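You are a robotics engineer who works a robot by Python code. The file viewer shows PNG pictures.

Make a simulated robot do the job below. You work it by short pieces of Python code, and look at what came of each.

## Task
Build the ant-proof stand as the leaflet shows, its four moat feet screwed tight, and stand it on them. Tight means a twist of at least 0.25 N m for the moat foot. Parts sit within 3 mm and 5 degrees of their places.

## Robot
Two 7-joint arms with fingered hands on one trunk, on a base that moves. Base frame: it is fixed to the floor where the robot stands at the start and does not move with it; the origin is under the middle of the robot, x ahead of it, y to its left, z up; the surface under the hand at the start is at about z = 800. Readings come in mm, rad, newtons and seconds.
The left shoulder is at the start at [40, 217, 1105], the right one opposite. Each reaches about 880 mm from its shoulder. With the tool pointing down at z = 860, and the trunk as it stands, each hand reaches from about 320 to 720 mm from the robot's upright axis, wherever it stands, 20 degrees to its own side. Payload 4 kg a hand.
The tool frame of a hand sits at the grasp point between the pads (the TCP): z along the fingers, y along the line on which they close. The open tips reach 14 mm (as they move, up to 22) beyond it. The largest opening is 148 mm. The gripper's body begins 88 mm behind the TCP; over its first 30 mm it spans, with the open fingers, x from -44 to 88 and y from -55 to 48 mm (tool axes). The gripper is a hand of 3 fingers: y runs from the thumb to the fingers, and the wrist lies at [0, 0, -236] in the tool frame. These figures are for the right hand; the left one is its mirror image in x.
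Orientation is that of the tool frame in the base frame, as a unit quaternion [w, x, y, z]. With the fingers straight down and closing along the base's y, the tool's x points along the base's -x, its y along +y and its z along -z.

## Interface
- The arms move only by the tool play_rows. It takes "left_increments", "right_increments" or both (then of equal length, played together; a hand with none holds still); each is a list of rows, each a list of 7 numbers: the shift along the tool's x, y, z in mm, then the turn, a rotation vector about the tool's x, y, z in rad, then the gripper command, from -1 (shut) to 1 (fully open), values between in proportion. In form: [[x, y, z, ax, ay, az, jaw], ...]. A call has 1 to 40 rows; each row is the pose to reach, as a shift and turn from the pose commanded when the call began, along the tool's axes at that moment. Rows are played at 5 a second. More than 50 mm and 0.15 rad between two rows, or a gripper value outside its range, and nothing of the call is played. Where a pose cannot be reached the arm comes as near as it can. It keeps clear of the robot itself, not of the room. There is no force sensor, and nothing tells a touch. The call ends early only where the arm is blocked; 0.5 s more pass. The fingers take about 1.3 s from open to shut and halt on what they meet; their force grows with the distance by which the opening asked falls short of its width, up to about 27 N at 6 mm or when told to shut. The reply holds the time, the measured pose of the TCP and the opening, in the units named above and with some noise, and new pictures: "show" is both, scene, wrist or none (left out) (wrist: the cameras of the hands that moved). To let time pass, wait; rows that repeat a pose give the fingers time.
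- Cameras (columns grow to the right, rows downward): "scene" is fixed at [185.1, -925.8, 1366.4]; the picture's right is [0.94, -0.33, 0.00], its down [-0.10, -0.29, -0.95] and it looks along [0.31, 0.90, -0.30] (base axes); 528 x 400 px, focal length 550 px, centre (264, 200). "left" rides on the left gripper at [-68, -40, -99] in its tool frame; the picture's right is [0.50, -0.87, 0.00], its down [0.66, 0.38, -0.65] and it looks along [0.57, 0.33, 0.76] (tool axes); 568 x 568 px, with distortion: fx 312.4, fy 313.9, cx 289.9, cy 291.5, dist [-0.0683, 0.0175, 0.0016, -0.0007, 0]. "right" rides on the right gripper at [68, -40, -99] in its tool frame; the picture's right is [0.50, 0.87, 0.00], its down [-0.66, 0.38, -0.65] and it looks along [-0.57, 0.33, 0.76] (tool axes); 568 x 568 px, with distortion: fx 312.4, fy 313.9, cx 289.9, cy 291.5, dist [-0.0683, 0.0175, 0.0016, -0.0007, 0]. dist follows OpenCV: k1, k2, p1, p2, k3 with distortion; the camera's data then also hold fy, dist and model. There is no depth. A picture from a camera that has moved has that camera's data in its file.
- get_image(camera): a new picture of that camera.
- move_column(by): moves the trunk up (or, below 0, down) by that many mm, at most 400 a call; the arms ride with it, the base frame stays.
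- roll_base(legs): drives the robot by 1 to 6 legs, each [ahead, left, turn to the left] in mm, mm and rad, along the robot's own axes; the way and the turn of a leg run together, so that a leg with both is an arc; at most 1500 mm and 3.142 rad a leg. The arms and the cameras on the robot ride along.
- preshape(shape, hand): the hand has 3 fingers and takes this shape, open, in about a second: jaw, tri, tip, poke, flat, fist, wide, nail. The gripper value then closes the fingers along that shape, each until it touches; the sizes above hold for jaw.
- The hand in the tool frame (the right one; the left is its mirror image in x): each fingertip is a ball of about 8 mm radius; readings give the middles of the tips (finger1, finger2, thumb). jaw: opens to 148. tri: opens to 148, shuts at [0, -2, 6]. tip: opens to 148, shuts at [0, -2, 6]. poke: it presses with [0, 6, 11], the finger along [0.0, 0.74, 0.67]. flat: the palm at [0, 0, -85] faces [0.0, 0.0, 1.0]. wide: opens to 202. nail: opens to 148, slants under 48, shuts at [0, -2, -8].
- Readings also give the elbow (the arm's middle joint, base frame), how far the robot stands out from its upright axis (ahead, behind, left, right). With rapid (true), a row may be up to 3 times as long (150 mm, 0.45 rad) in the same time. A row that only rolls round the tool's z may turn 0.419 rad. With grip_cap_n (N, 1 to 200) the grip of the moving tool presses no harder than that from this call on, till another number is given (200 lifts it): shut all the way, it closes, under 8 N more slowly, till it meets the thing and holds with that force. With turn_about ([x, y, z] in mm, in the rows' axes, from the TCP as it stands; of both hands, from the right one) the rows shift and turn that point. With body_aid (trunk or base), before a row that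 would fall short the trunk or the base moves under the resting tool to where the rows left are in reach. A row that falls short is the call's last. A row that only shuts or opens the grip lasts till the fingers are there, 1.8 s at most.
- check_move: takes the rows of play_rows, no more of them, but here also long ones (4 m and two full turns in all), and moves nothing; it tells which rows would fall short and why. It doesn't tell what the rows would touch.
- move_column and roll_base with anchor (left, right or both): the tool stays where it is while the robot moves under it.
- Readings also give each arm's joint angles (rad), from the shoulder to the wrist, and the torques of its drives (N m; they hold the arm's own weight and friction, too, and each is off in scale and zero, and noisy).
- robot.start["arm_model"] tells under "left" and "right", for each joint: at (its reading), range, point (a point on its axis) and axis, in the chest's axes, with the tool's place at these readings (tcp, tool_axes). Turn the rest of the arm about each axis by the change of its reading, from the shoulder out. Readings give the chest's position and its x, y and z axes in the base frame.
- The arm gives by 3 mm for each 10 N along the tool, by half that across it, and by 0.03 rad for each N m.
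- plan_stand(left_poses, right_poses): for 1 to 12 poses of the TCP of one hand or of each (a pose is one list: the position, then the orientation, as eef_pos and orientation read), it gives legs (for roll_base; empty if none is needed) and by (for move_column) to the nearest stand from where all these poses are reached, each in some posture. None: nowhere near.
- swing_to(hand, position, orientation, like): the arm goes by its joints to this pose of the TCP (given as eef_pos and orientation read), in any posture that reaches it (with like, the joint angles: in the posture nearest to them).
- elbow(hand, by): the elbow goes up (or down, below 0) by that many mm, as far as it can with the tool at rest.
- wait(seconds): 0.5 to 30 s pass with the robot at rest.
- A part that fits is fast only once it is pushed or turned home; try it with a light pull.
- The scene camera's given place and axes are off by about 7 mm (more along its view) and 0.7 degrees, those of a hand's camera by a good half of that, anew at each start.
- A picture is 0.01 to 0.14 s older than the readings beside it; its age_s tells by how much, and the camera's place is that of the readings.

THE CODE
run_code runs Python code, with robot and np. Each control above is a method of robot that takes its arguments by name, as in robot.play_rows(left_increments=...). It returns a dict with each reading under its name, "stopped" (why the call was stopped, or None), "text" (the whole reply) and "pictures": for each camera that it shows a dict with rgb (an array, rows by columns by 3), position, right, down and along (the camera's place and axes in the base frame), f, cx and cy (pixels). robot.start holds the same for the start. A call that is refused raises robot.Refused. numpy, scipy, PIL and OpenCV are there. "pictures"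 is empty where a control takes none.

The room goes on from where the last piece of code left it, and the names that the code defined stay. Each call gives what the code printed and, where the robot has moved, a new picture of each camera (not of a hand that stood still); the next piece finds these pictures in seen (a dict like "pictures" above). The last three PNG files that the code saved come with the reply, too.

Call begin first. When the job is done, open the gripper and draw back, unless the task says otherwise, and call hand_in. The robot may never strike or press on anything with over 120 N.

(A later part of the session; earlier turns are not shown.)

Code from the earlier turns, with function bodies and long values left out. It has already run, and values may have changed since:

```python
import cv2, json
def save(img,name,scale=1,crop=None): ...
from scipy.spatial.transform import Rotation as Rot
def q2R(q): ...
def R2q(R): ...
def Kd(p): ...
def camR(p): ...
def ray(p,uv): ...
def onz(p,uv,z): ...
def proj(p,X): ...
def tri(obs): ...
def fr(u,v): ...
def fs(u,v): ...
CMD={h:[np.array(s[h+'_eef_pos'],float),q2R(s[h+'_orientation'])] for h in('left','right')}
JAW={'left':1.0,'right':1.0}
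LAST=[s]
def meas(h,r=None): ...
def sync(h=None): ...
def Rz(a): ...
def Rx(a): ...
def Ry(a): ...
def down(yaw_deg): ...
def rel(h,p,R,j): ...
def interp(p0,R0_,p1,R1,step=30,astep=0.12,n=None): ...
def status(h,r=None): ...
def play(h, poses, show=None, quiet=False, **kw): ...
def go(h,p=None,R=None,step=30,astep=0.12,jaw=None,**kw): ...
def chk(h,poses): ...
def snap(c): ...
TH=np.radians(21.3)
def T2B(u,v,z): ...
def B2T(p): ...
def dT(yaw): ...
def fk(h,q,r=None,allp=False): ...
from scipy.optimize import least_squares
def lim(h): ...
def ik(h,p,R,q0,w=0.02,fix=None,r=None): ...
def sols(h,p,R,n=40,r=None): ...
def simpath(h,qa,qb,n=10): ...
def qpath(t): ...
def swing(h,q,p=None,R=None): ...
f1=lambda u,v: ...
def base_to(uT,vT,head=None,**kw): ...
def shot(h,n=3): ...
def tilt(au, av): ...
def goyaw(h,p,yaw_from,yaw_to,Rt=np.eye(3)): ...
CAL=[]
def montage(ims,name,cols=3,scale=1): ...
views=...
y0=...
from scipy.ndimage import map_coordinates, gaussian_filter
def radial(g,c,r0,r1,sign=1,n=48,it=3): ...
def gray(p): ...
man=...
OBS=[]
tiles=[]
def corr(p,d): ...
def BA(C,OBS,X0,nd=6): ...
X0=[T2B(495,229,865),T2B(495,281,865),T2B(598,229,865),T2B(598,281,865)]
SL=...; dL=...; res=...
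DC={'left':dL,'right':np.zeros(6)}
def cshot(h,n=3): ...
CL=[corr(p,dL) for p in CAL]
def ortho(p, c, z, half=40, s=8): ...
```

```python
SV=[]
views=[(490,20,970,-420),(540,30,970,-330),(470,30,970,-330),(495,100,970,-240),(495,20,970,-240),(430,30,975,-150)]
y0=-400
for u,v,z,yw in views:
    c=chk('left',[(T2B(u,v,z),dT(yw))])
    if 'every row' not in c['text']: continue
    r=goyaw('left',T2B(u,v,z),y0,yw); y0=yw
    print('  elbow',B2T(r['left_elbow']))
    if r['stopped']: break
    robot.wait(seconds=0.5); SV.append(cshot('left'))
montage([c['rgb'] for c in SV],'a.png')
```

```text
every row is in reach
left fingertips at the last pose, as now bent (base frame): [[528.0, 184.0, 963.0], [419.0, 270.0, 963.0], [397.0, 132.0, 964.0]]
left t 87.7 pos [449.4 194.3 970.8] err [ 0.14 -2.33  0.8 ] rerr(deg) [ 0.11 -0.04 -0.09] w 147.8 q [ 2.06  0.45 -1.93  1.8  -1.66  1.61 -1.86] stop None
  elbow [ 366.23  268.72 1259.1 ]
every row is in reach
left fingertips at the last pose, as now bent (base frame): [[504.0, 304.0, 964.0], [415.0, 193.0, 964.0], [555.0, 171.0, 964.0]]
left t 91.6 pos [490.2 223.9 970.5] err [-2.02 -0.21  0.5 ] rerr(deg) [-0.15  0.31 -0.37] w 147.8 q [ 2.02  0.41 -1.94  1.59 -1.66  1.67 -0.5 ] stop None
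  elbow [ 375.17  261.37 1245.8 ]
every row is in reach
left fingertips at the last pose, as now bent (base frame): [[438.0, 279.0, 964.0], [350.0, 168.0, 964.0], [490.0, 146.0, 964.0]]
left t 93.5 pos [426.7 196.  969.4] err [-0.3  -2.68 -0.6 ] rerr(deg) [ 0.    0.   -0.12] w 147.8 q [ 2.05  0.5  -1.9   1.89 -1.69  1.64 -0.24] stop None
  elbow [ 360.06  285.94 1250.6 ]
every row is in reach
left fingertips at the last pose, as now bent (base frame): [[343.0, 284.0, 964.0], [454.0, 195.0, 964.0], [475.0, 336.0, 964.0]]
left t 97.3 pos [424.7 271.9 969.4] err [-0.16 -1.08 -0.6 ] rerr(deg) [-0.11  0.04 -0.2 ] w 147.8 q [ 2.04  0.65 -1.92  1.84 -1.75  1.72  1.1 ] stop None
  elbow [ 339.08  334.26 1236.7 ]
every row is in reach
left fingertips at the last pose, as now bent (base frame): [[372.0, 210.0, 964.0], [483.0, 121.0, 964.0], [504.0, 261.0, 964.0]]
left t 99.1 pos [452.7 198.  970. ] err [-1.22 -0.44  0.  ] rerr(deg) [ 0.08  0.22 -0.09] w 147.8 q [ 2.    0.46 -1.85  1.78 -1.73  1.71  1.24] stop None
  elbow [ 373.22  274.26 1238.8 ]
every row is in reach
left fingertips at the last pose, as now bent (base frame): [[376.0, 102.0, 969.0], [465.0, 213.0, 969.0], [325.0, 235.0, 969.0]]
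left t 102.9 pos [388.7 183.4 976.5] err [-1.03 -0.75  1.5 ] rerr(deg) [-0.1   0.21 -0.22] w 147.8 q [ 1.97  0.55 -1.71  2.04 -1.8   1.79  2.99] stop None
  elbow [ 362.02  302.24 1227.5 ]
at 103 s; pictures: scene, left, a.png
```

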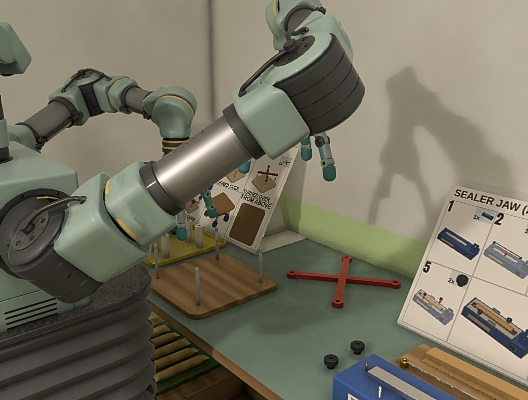

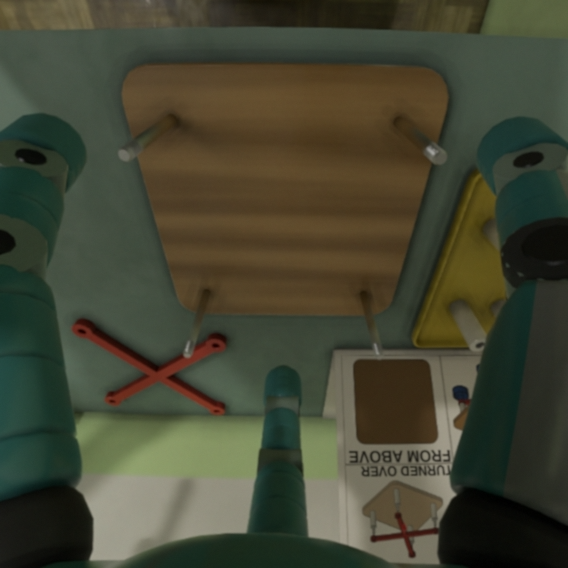

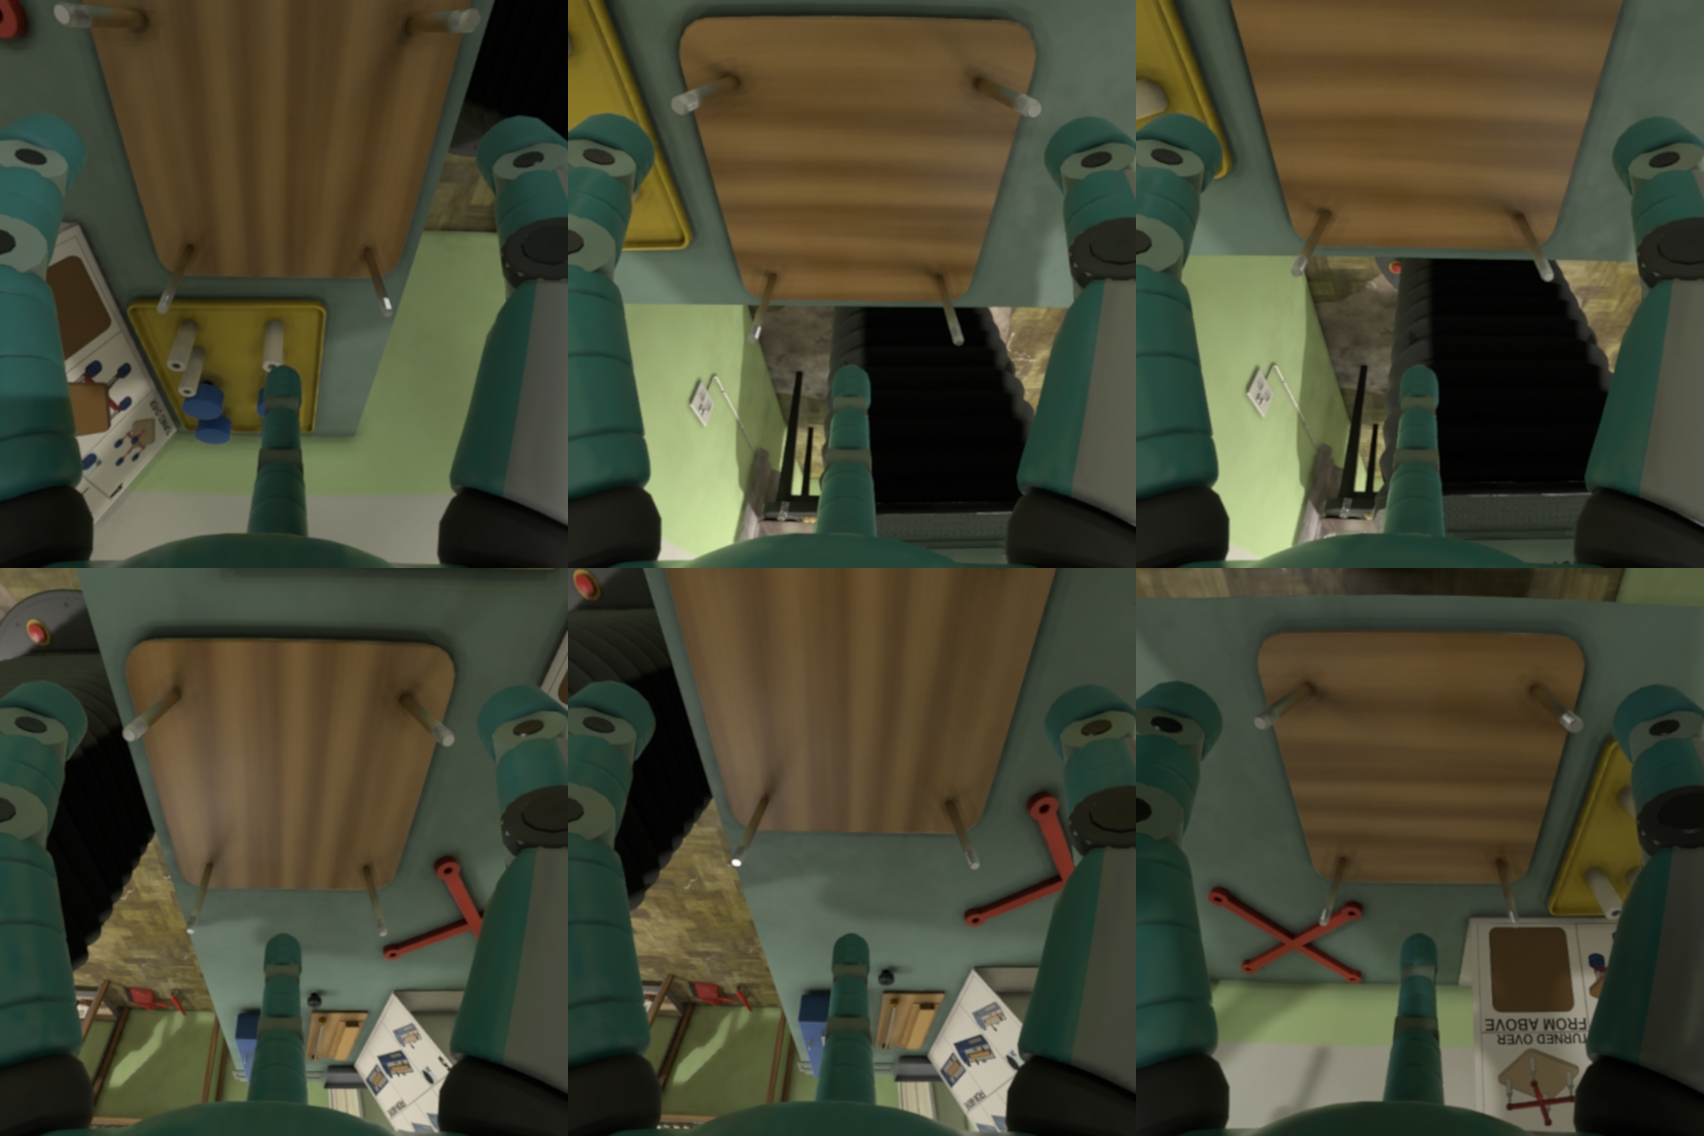

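```python
m=lambda u,v:(u%568,v%568)
so={'NR':[(0,m(470,19)),(1,m(958,341)),(2,m(1548,276)),(3,m(190,931)),(4,m(736,862)),(5,m(1260,723))],
'FR':[(0,m(64,14)),(1,m(1034,108)),(3,m(383,933)),(4,m(975,864)),(5,m(1323,921))],
'NL':[(0,m(389,312)),(1,m(753,339)),(2,m(1297,271)),(3,m(129,735)),(5,m(1577,725))],
'FL':[(0,m(162,308)),(1,m(679,105)),(3,m(448,740)),(5,m(1515,920))]}
ST={};tiles=[]
for k,o in so.items():
    X,e=tri([(SV[i],uv) for i,uv in o]); ST[k]=X; print(k,B2T(X),e)
    for i,uv in o:
        t=ortho(SV[i],B2T(X),X[2],15,8); cv2.circle(t,(120,120),32,(255,0,0),1); cv2.putText(t,k+str(i),(2,14),0,0.5,(255,255,0)); tiles.append(t)
montage(tiles,'a.png',cols=6)
```

```text
NR [409.41 -56.08 898.5 ] [4.3, 0.5, 0.4, 2.7, 0.6, 2.5]
FR [580.35 -58.4  897.86] [2.4, 1.2, 1.7, 2.1, 0.9]
NL [410.69 114.68 897.58] [0.9, 1.2, 1.9, 1.3, 2.6]
FL [582.17 112.64 896.17] [2.3, 1.3, 2.0, 2.2]
at 103 s; pictures: a.png
```

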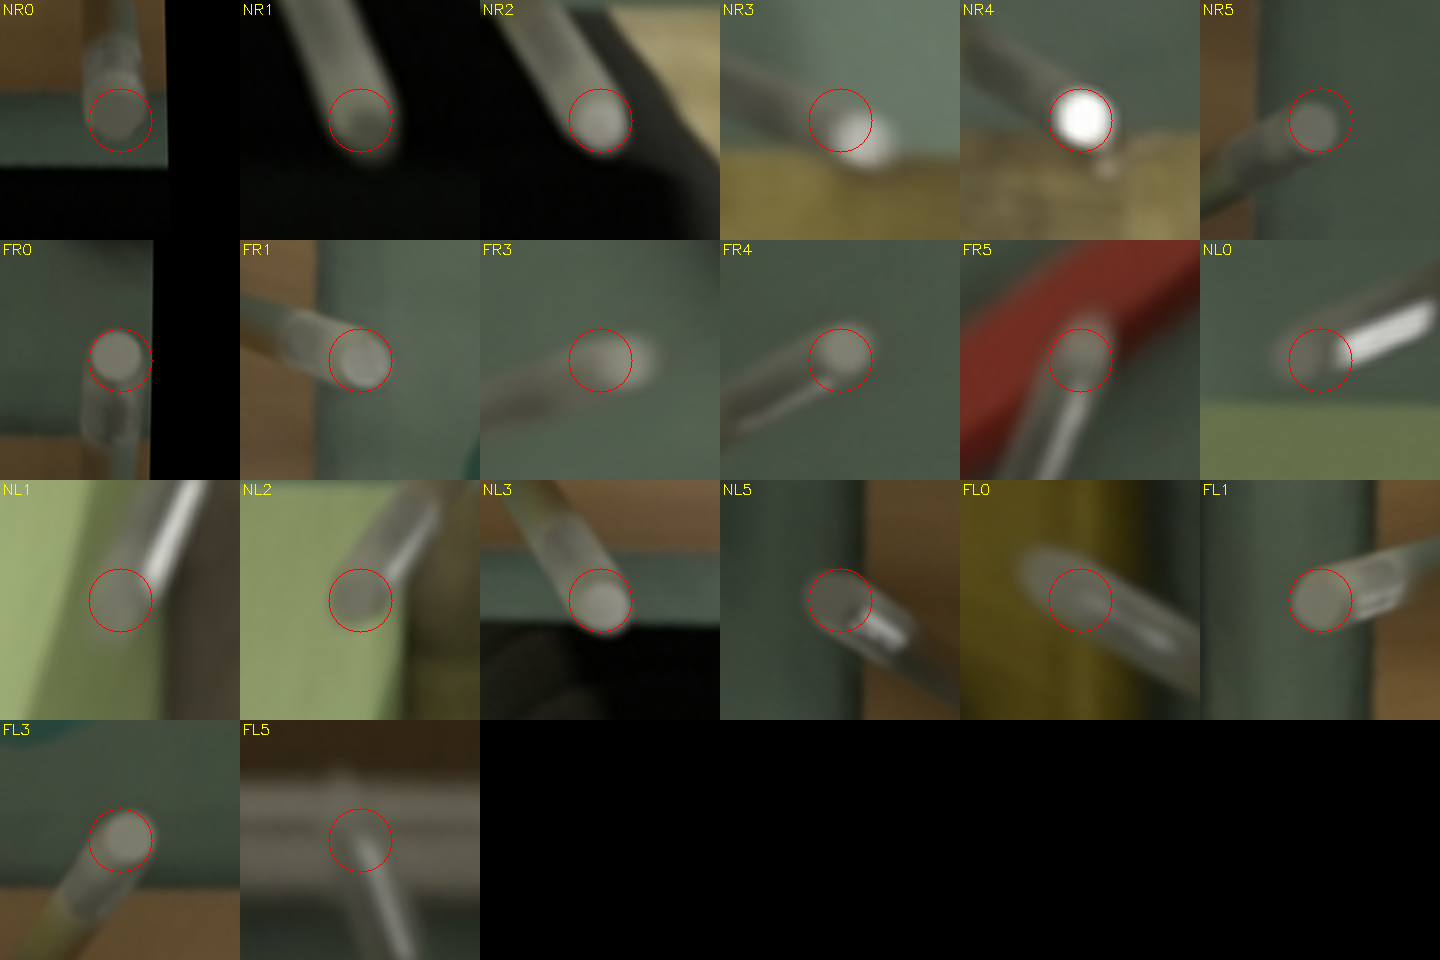

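```python
ref={'NR':{0:(118,113),1:(126,126),2:(121,122),3:(142,141),4:(123,119),5:(111,127)},
'FR':{0:(116,115),1:(123,121),3:(146,120),4:(126,110),5:(124,103)},
'NL':{0:(103,123),1:(116,129),2:(117,116),3:(124,127),5:(116,118)},
'FL':{0:(93,93),1:(117,120),3:(126,117)}}
ST2={}
for k,o in ref.items():
    c=B2T(ST[k]); ob=[(SV[i],proj(SV[i],T2B(c[0]-(y-119.5)/8,c[1]-(x-119.5)/8,c[2]))[0]) for i,(x,y) in o.items()]
    X,e=tri(ob); ST2[k]=B2T(X); print(k,ST2[k],e)
def grid(o,c,half,s,step=20):
    o=o.copy()
    for a in np.arange(np.ceil((c[0]-half)/step)*step,c[0]+half,step):
        y=int((c[0]+half-a)*s); cv2.line(o,(0,y),(12,y),(255,255,0),1); cv2.putText(o,str(int(a)),(14,y+4),0,0.4,(255,255,0))
    for a in np.arange(np.ceil((c[1]-half)/step)*step,c[1]+half,step):
        x=int((c[1]+half-a)*s); cv2.line(o,(x,0),(x,12),(255,255,0),1); cv2.putText(o,str(int(a)),(x-12,24),0,0.4,(255,255,0))
    return o
montage([grid(ortho(SV[i],(495,28),813,150,2.5),(495,28),150,2.5) for i in (1,3,5,0)],'a.png',cols=2)
montage([grid(ortho(CL[i],(555,395),855,110,3),(555,395),110,3) for i in (0,3,8,10)],'b.png',cols=2)
```

```text
NR [409.09 -56.1  898.9 ] [3.3, 0.7, 0.4, 2.4, 0.8, 2.4]
FR [580.03 -57.98 899.76] [0.7, 1.1, 1.2, 1.1, 0.1]
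NL [410.86 114.74 898.66] [0.9, 0.3, 1.3, 0.9, 0.6]
FL [582.48 112.29 898.7 ] [1.8, 1.3, 2.2]
at 103 s; pictures: a.png, b.png
```

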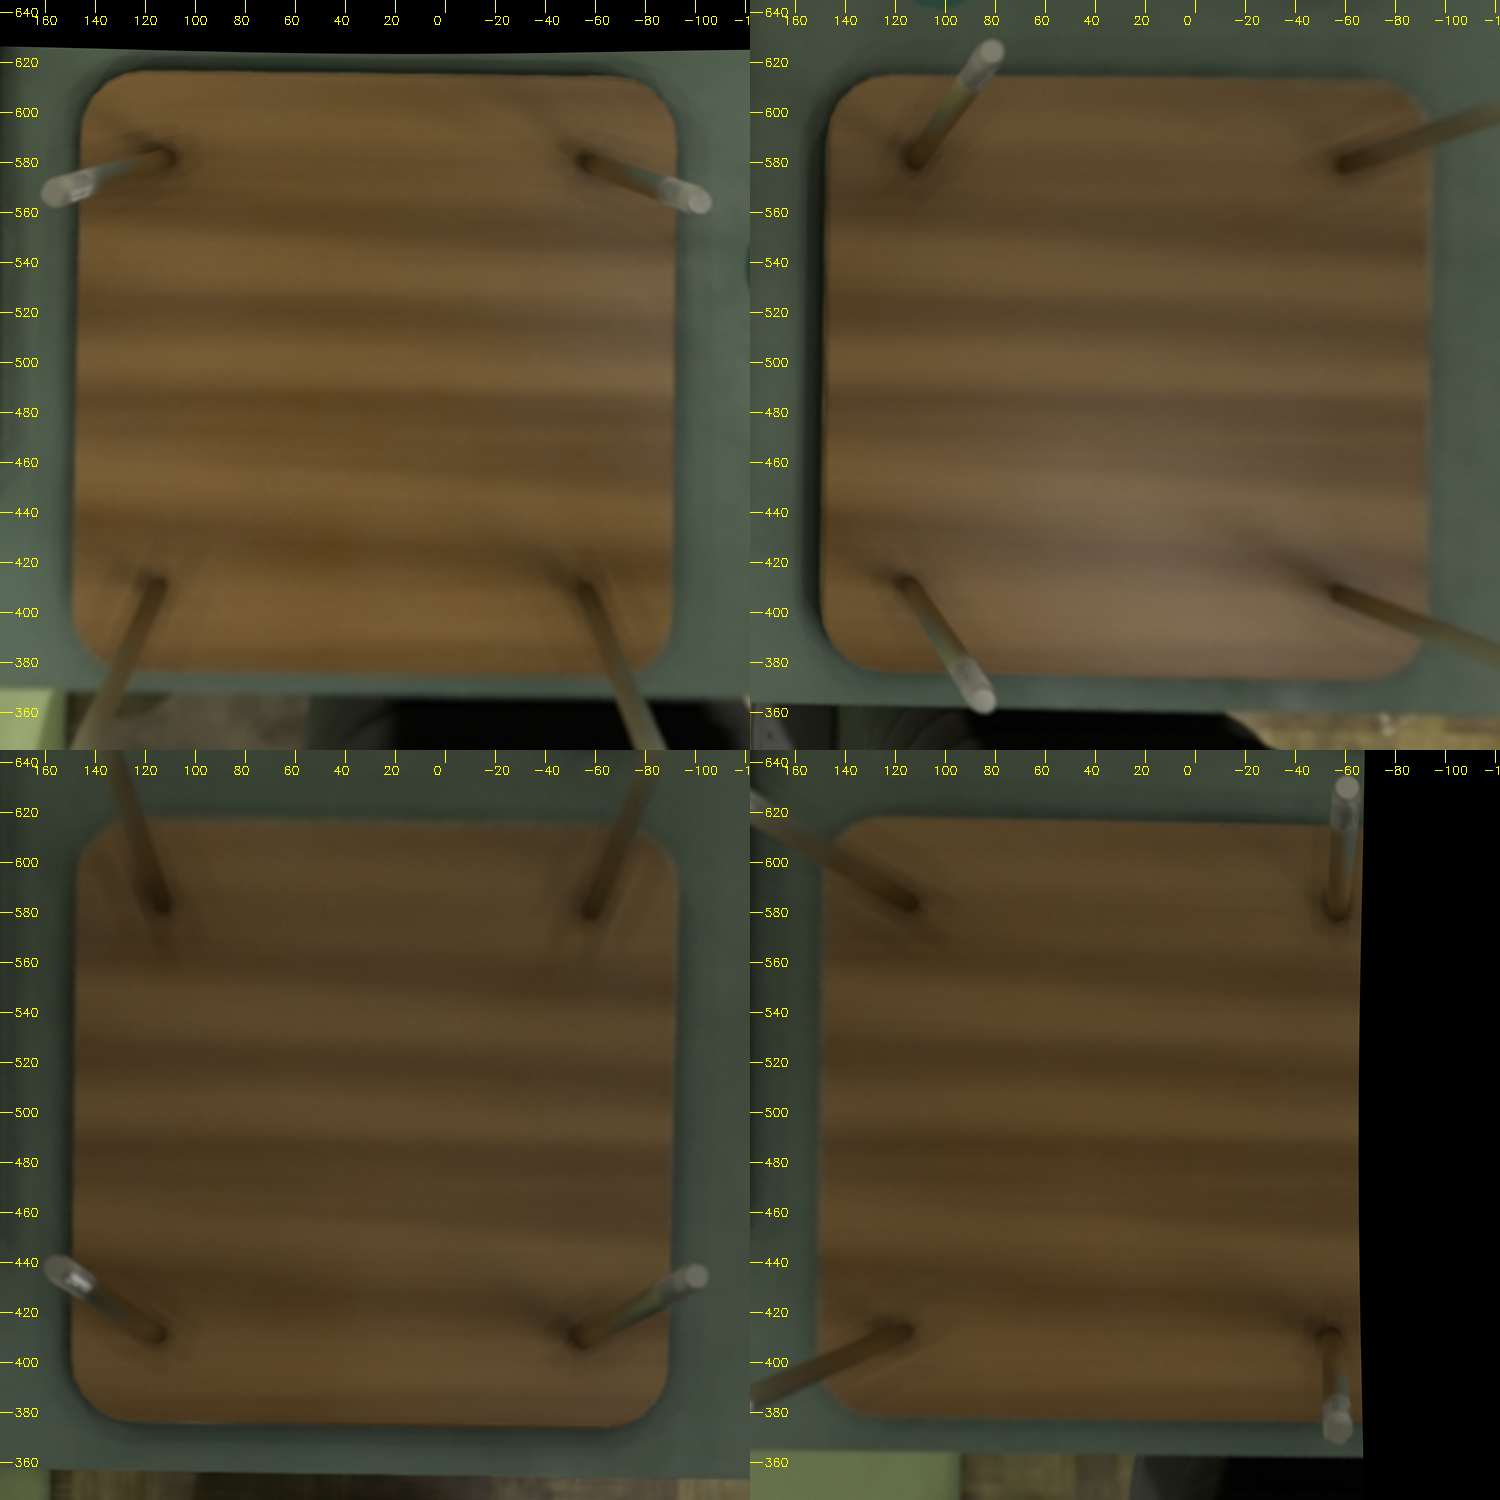

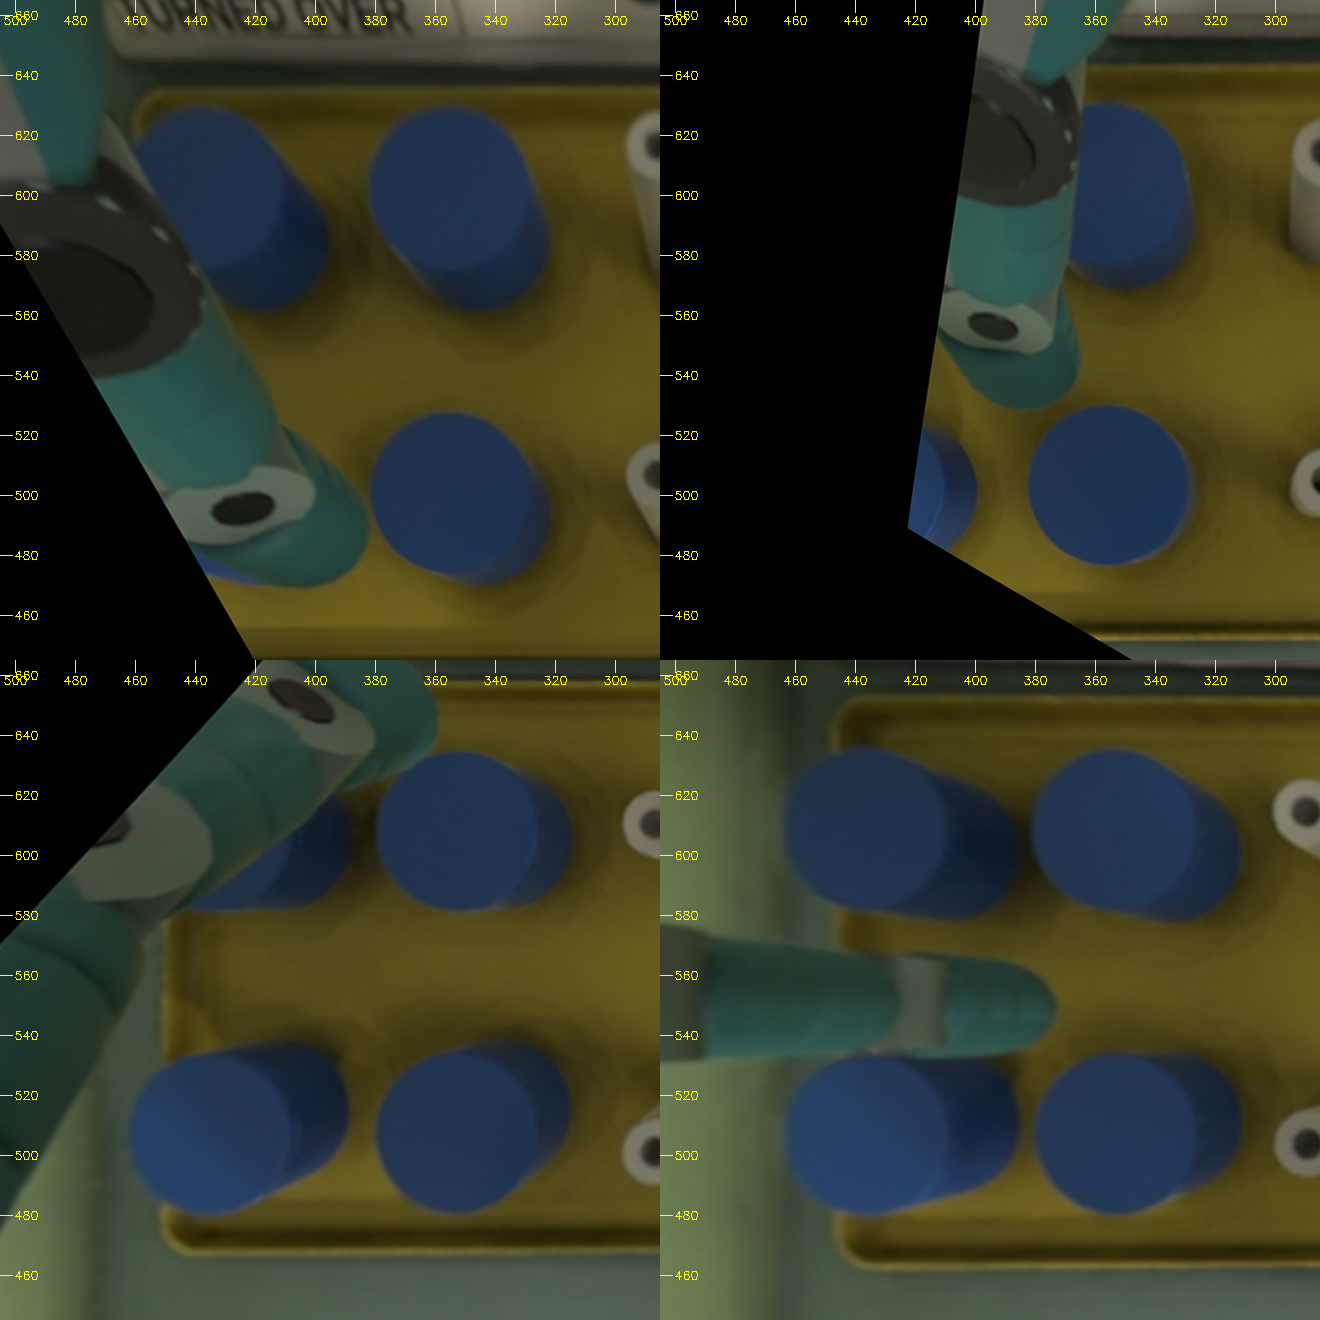

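```python
def settle(h,p,R,tol=0.35,atol=0.15,n=5,gain=0.9,verbose=True):
    p=np.array(p,float)
    for i in range(n):
        pm,Rm=meas(h); e=p-pm; er=Rot.from_matrix(R@Rm.T).as_rotvec()
        if np.linalg.norm(e)<tol and np.degrees(np.linalg.norm(er))<atol*2: break
        r=play(h,[(CMD[h][0]+gain*e,Rot.from_rotvec(gain*er*(np.degrees(np.linalg.norm(er))>atol)).as_matrix()@CMD[h][1])],quiet=True)
        if r['stopped']: break
    pm,Rm=meas(h)
    if verbose: print(h,'settled',i,'T',B2T(pm),'err',B2T(pm-p),'rot',B2T(np.degrees(Rot.from_matrix(Rm@R.T).as_rotvec())),'w',LAST[0][h+'_gripper_width'])
def grip(h,j,cap=None,n=1):
    kw={} if cap is None else {'grip_cap_n':cap}
    r=play(h,[(CMD[h][0],CMD[h][1],j)]*n,quiet=True,**kw); print(h,'grip',r[h+'_gripper_width'],r[h+'_fingertips']); return r
SLT=B2T(SL)
goyaw('left',T2B(SLT[0][0],SLT[0][1],975),-150,-240)
grip('left',-0.35)
go('left',T2B(SLT[0][0],SLT[0][1],890))
settle('left',T2B(SLT[0][0],SLT[0][1],890),dT(-240))
p=cshot('left'); 
def hole(p,X,r0=3,r1=17):
    c,e=radial(gray(p),proj(p,X)[0],r0,r1); return c
c=hole(p,SL[0]); print(B2T(onz(p,c,863.2)),SLT[0])
save(p['rgb'],'a.png',2)
```

```text
left t 106.9 pos [384.4 399.7 975.3] err [-1.03  0.71  0.3 ] rerr(deg) [-0.36  0.37  0.02] w 147.8 q [ 2.13  0.89 -2.05  1.75 -1.8   1.8   0.72] stop None
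left grip 47.9 [[-27.5, 16.1, 5.4], [27.3, 16.2, 6.0], [-0.3, -31.9, 6.3]]
left t 111.5 pos [384.  398.9 890.5] err [-1.43 -0.09  0.5 ] rerr(deg) [-0.25  0.33  0.06] w 47.9 q [ 1.96  0.91 -2.07  1.81 -1.85  1.6   0.86] stop None
left settled 4 T [503.29 231.28 889.8 ] err [-0.74 -0.45 -0.2 ] rot [ 0.15  0.17 -0.09] w 47.9
[504.75 231.83 863.2 ] [504.03 231.73 862.91]
at 114 s; pictures: scene, left, a.png
```

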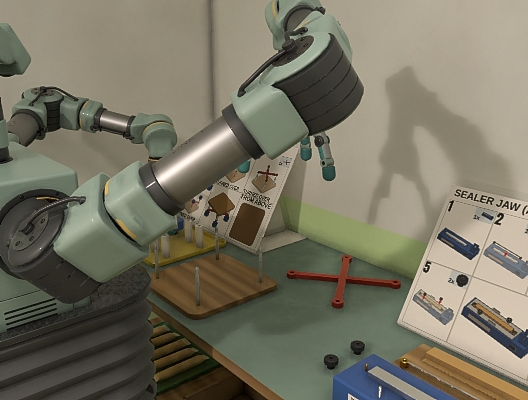

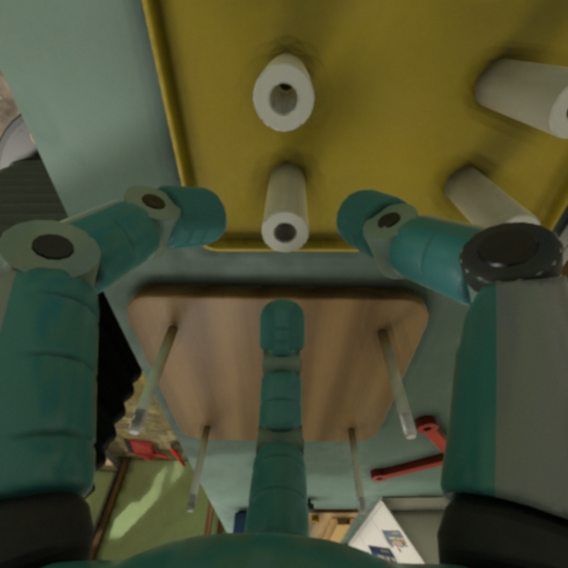

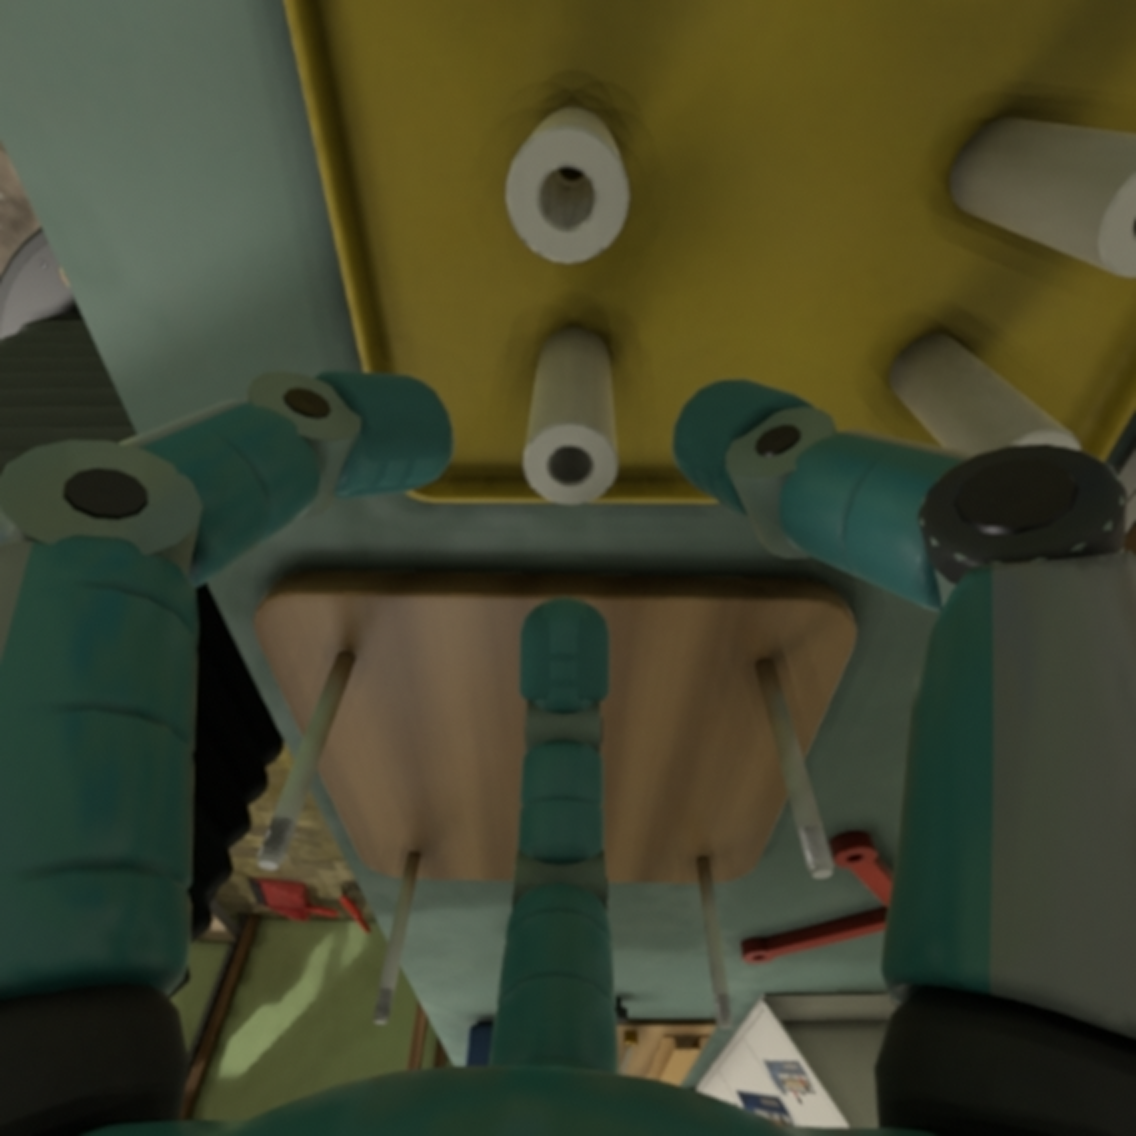

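```python
c0=CMD['left'][0].copy(); Rc=CMD['left'][1]
print('cmd',B2T(c0))
for d in [(0,0),(0.5,0),(1,0),(1.5,0),(2,0),(1.5,0),(1,0),(0.5,0),(0,0),(0,0.5),(0,1),(0,1.5),(0,1),(0,0.5),(0,0)]:
    r=play('left',[(c0+T2B(d[0],d[1],0),Rc)],quiet=True); a=B2T(meas('left')[0])
    p=snap('left'); pc=corr(p,dL)
    print(d,a,B2T(onz(pc,hole(pc,SL[0]),863.2))[:2],r['t'])
```

```text
cmd [504.68 232.58 890.45]
(0, 0) [503.44 231.11 890.1 ] [504.69 231.98] 114.7
(0.5, 0) [504.96 231.7  890.8 ] [504.27 233.45] 115.3
(1, 0) [505.09 231.76 890.6 ] [504.16 233.62] 115.6
(1.5, 0) [504.96 231.7  890.6 ] [504.14 233.56] 115.9
(2, 0) [504.96 231.7  890.6 ] [504.13 233.55] 116.2
(1.5, 0) [505.09 231.76 889.  ] [503.94 232.59] 116.5
(1, 0) [504.96 231.7  888.9 ] [503.92 232.58] 117.0
(0.5, 0) [504.69 232.13 889.4 ] [503.94 232.71] 117.3
(0, 0) [504.43 230.62 888.8 ] [504.62 231.72] 117.9
(0, 0.5) [504.12 232.57 890.8 ] [504.47 231.84] 118.5
(0, 1) [504.19 232.75 890.8 ] [504.48 231.84] 118.8
(0, 1.5) [504.19 232.75 890.9 ] [504.49 231.8 ] 119.1
(0, 1) [504.28 232.72 890.9 ] [504.49 231.81] 119.4
(0, 0.5) [504.28 232.72 890.9 ] [504.5  231.81] 119.7
(0, 0) [504.55 231.21 891.7 ] [503.56 232.37] 120.3
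at 120 s; pictures: scene
```

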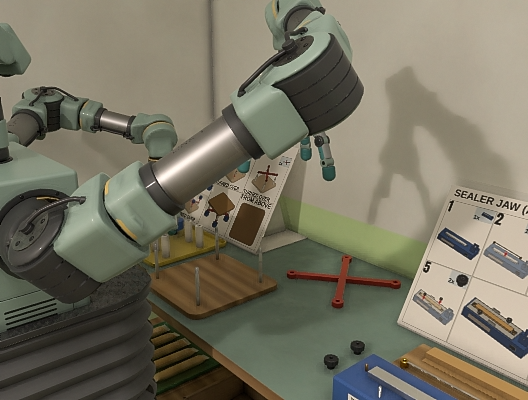

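```python
go('left',T2B(SLT[0][0]+0.5,SLT[0][1]+0.5,857),dT(-240),step=12)
p0=cshot('left')
grip('left',-0.55); grip('left',-1,cap=10)
p1=cshot('left')
go('left',T2B(SLT[0][0]+0.5,SLT[0][1]+0.5,880),step=8)
p2=cshot('left'); print(LAST[0]['left_fingertips'])
montage([p['rgb'][130:370,165:405] for p in (p0,p1,p2)],'a.png',scale=2.5)
```

```text
left t 121.5 pos [385.3 398.8 856.9] err [-0.41 -0.84 -0.1 ] rerr(deg) [ 0.15  0.07 -0.09] w 47.9 q [ 1.89  0.91 -2.07  1.81 -1.89  1.54  0.91] stop None
left grip 33.2 [[-21.4, 12.2, 6.0], [20.6, 13.1, 6.2], [0.4, -25.4, 5.5]]
left grip 15.6 [[-14.0, 7.7, 5.8], [13.2, 7.9, 6.2], [0.2, -16.0, 6.4]]
left t 125.6 pos [384.6 397.8 879.6] err [-1.11 -1.84 -0.4 ] rerr(deg) [ 0.08  0.22 -0.09] w 15.9 q [ 1.94  0.91 -2.06  1.81 -1.87  1.59  0.88] stop None
[[-14.0, 7.7, 5.8], [13.2, 7.9, 6.2], [0.2, -16.0, 6.4]]
at 126 s; pictures: scene, left, a.png
```

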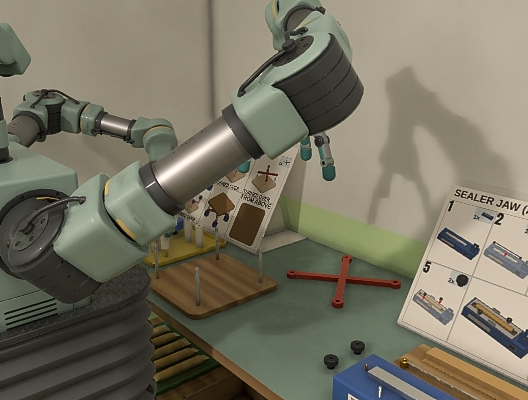

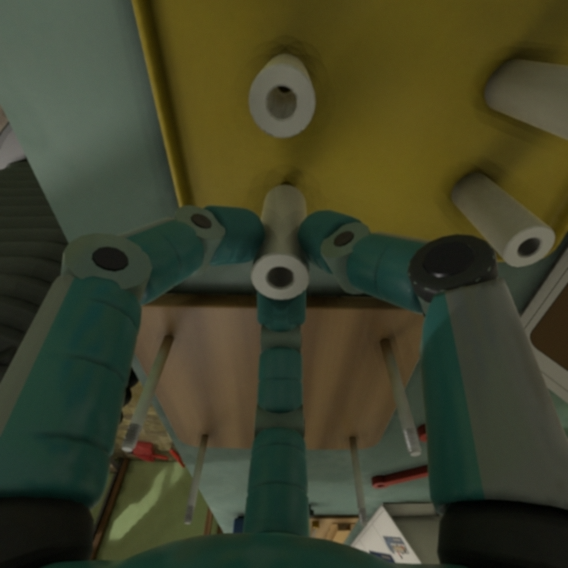

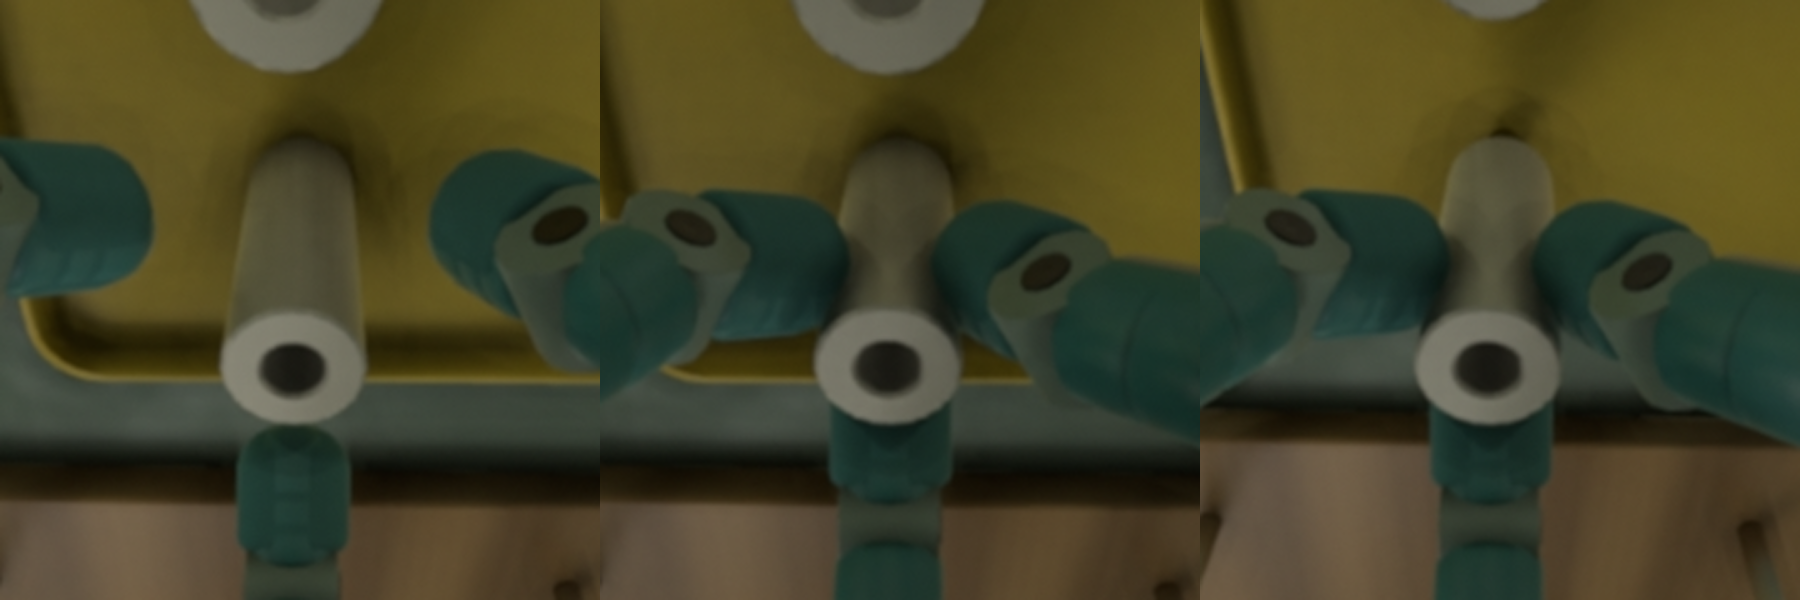

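```python
for z in (800,802,804,806): print(z,proj(p0,T2B(504.3,232.3+10.4,z))[0])
go('left',T2B(505,232,1000))
CR=[]
views=[(620,-160,940,-30,0,0),(620,-110,960,-65,0,-10),(640,-240,940,10,0,-15),(650,-160,940,55,0,-10),(495,-170,950,60,15,0),(580,-100,980,115,0,0),(560,-30,990,150,0,10),(450,-100,980,20,0,0)]
y0=0
for u,v,z,yw,au,av in views:
    c=chk('right',[(T2B(u,v,z),tilt(au,av)@dT(yw))])
    if 'every row' not in c['text']: continue
    r=goyaw('right',T2B(u,v,z),y0,yw,tilt(au,av)); y0=yw
    if r['stopped']: break
    robot.wait(seconds=0.5); CR.append(shot('right'))
montage([c['rgb'] for c in CR],'a.png')
```

```text
800 [284.27 180.41]
802 [284.18 181.98]
804 [284.08 183.59]
806 [283.98 185.23]
left t 127.1 pos [385.2 398.3 998.4] err [-1.03 -1.29 -1.6 ] rerr(deg) [ 0.08  0.22 -0.09] w 16.4 q [ 2.19  0.87 -2.07  1.72 -1.77  1.84  0.7 ] stop None
every row is in reach
right fingertips at the last pose, as now bent (base frame): [[572.0, 127.0, 933.0], [712.0, 105.0, 934.0], [624.0, -5.0, 933.0]]
right t 129.8 pos [635.5  76.4 939.3] err [-0.27  0.25 -0.7 ] rerr(deg) [-0.1   0.24  0.1 ] w 147.9 q [ 1.78  0.24 -1.73  1.13 -1.95  1.89  2.36] stop None
every row is in reach
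right fingertips at the last pose, as now bent (base frame): [[596.0, 201.0, 955.0], [698.0, 103.0, 965.0], [563.0, 64.0, 940.0]]
right t 132.9 pos [617.9 121.1 958.6] err [ 0.29 -1.63 -1.4 ] rerr(deg) [-0.08 -0.01 -0.02] w 147.9 q [ 1.63  0.19 -1.36  1.28 -2.47  2.13  3.03] stop None
every row is in reach
right fingertips at the last pose, as now bent (base frame): [[606.0, 8.0, 914.0], [723.0, 80.0, 950.0], [727.0, -61.0, 937.0]]
right t 136.2 pos [683.1   9.1 939.5] err [-0.36  0.23 -0.5 ] rerr(deg) [-0.19 -0.06 -0.09] w 147.9 q [ 1.69  0.51 -1.55  1.46 -2.27  1.82  1.77] stop None
every row is in reach
right fingertips at the last pose, as now bent (base frame): [[609.0, 28.0, 920.0], [642.0, 166.0, 935.0], [744.0, 67.0, 945.0]]
right t 138.7 pos [664.   86.1 939.4] err [ 0.28 -0.94 -0.6 ] rerr(deg) [ 0.07 -0.03 -0.07] w 147.9 q [ 1.75  0.27 -1.66  1.21 -2.09  1.79  0.98] stop None
every row is in reach
right fingertips at the last pose, as now bent (base frame): [[471.0, -40.0, 933.0], [494.0, 96.0, 965.0], [603.0, 11.0, 933.0]]
right t 141.0 pos [523.5  19.7 949.7] err [ 0.56 -1.72 -0.3 ] rerr(deg) [ 0.08 -0.48 -0.11] w 147.9 q [ 1.67  0.61 -1.44  1.84 -1.93  1.79  1.21] stop None
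every row is in reach
right fingertips at the last pose, as now bent (base frame): [[600.0, 38.0, 973.0], [497.0, 136.0, 973.0], [634.0, 176.0, 973.0]]
right t 144.0 pos [575.8 117.3 980.5] err [-0.91 -0.22  0.5 ] rerr(deg) [ 0.17 -0.19 -0.09] w 147.9 q [ 1.89  0.16 -1.73  1.22 -1.87  1.92 -0.02] stop None
every row is in reach
right fingertips at the last pose, as now bent (base frame): [[595.0, 123.0, 976.0], [457.0, 145.0, 997.0], [544.0, 255.0, 976.0]]
right t 146.3 pos [533.8 174.7 989.5] err [ 1.16 -0.77 -0.5 ] rerr(deg) [-0.03  0.05 -0.05] w 147.9 q [ 1.9  -0.09 -1.81  0.84 -1.73  2.09 -0.85] stop None
every row is in reach
right fingertips at the last pose, as now bent (base frame): [[375.0, 54.0, 973.0], [482.0, 148.0, 973.0], [510.0, 8.0, 973.0]]
right t 152.2 pos [455.4  70.  979.7] err [-0.19 -0.29 -0.3 ] rerr(deg) [-0.28 -0.23  0.03] w 147.9 q [ 1.8   0.3  -1.47  1.81 -2.02  2.07  2.06] stop None
at 153 s; pictures: scene, right, left, a.png
```

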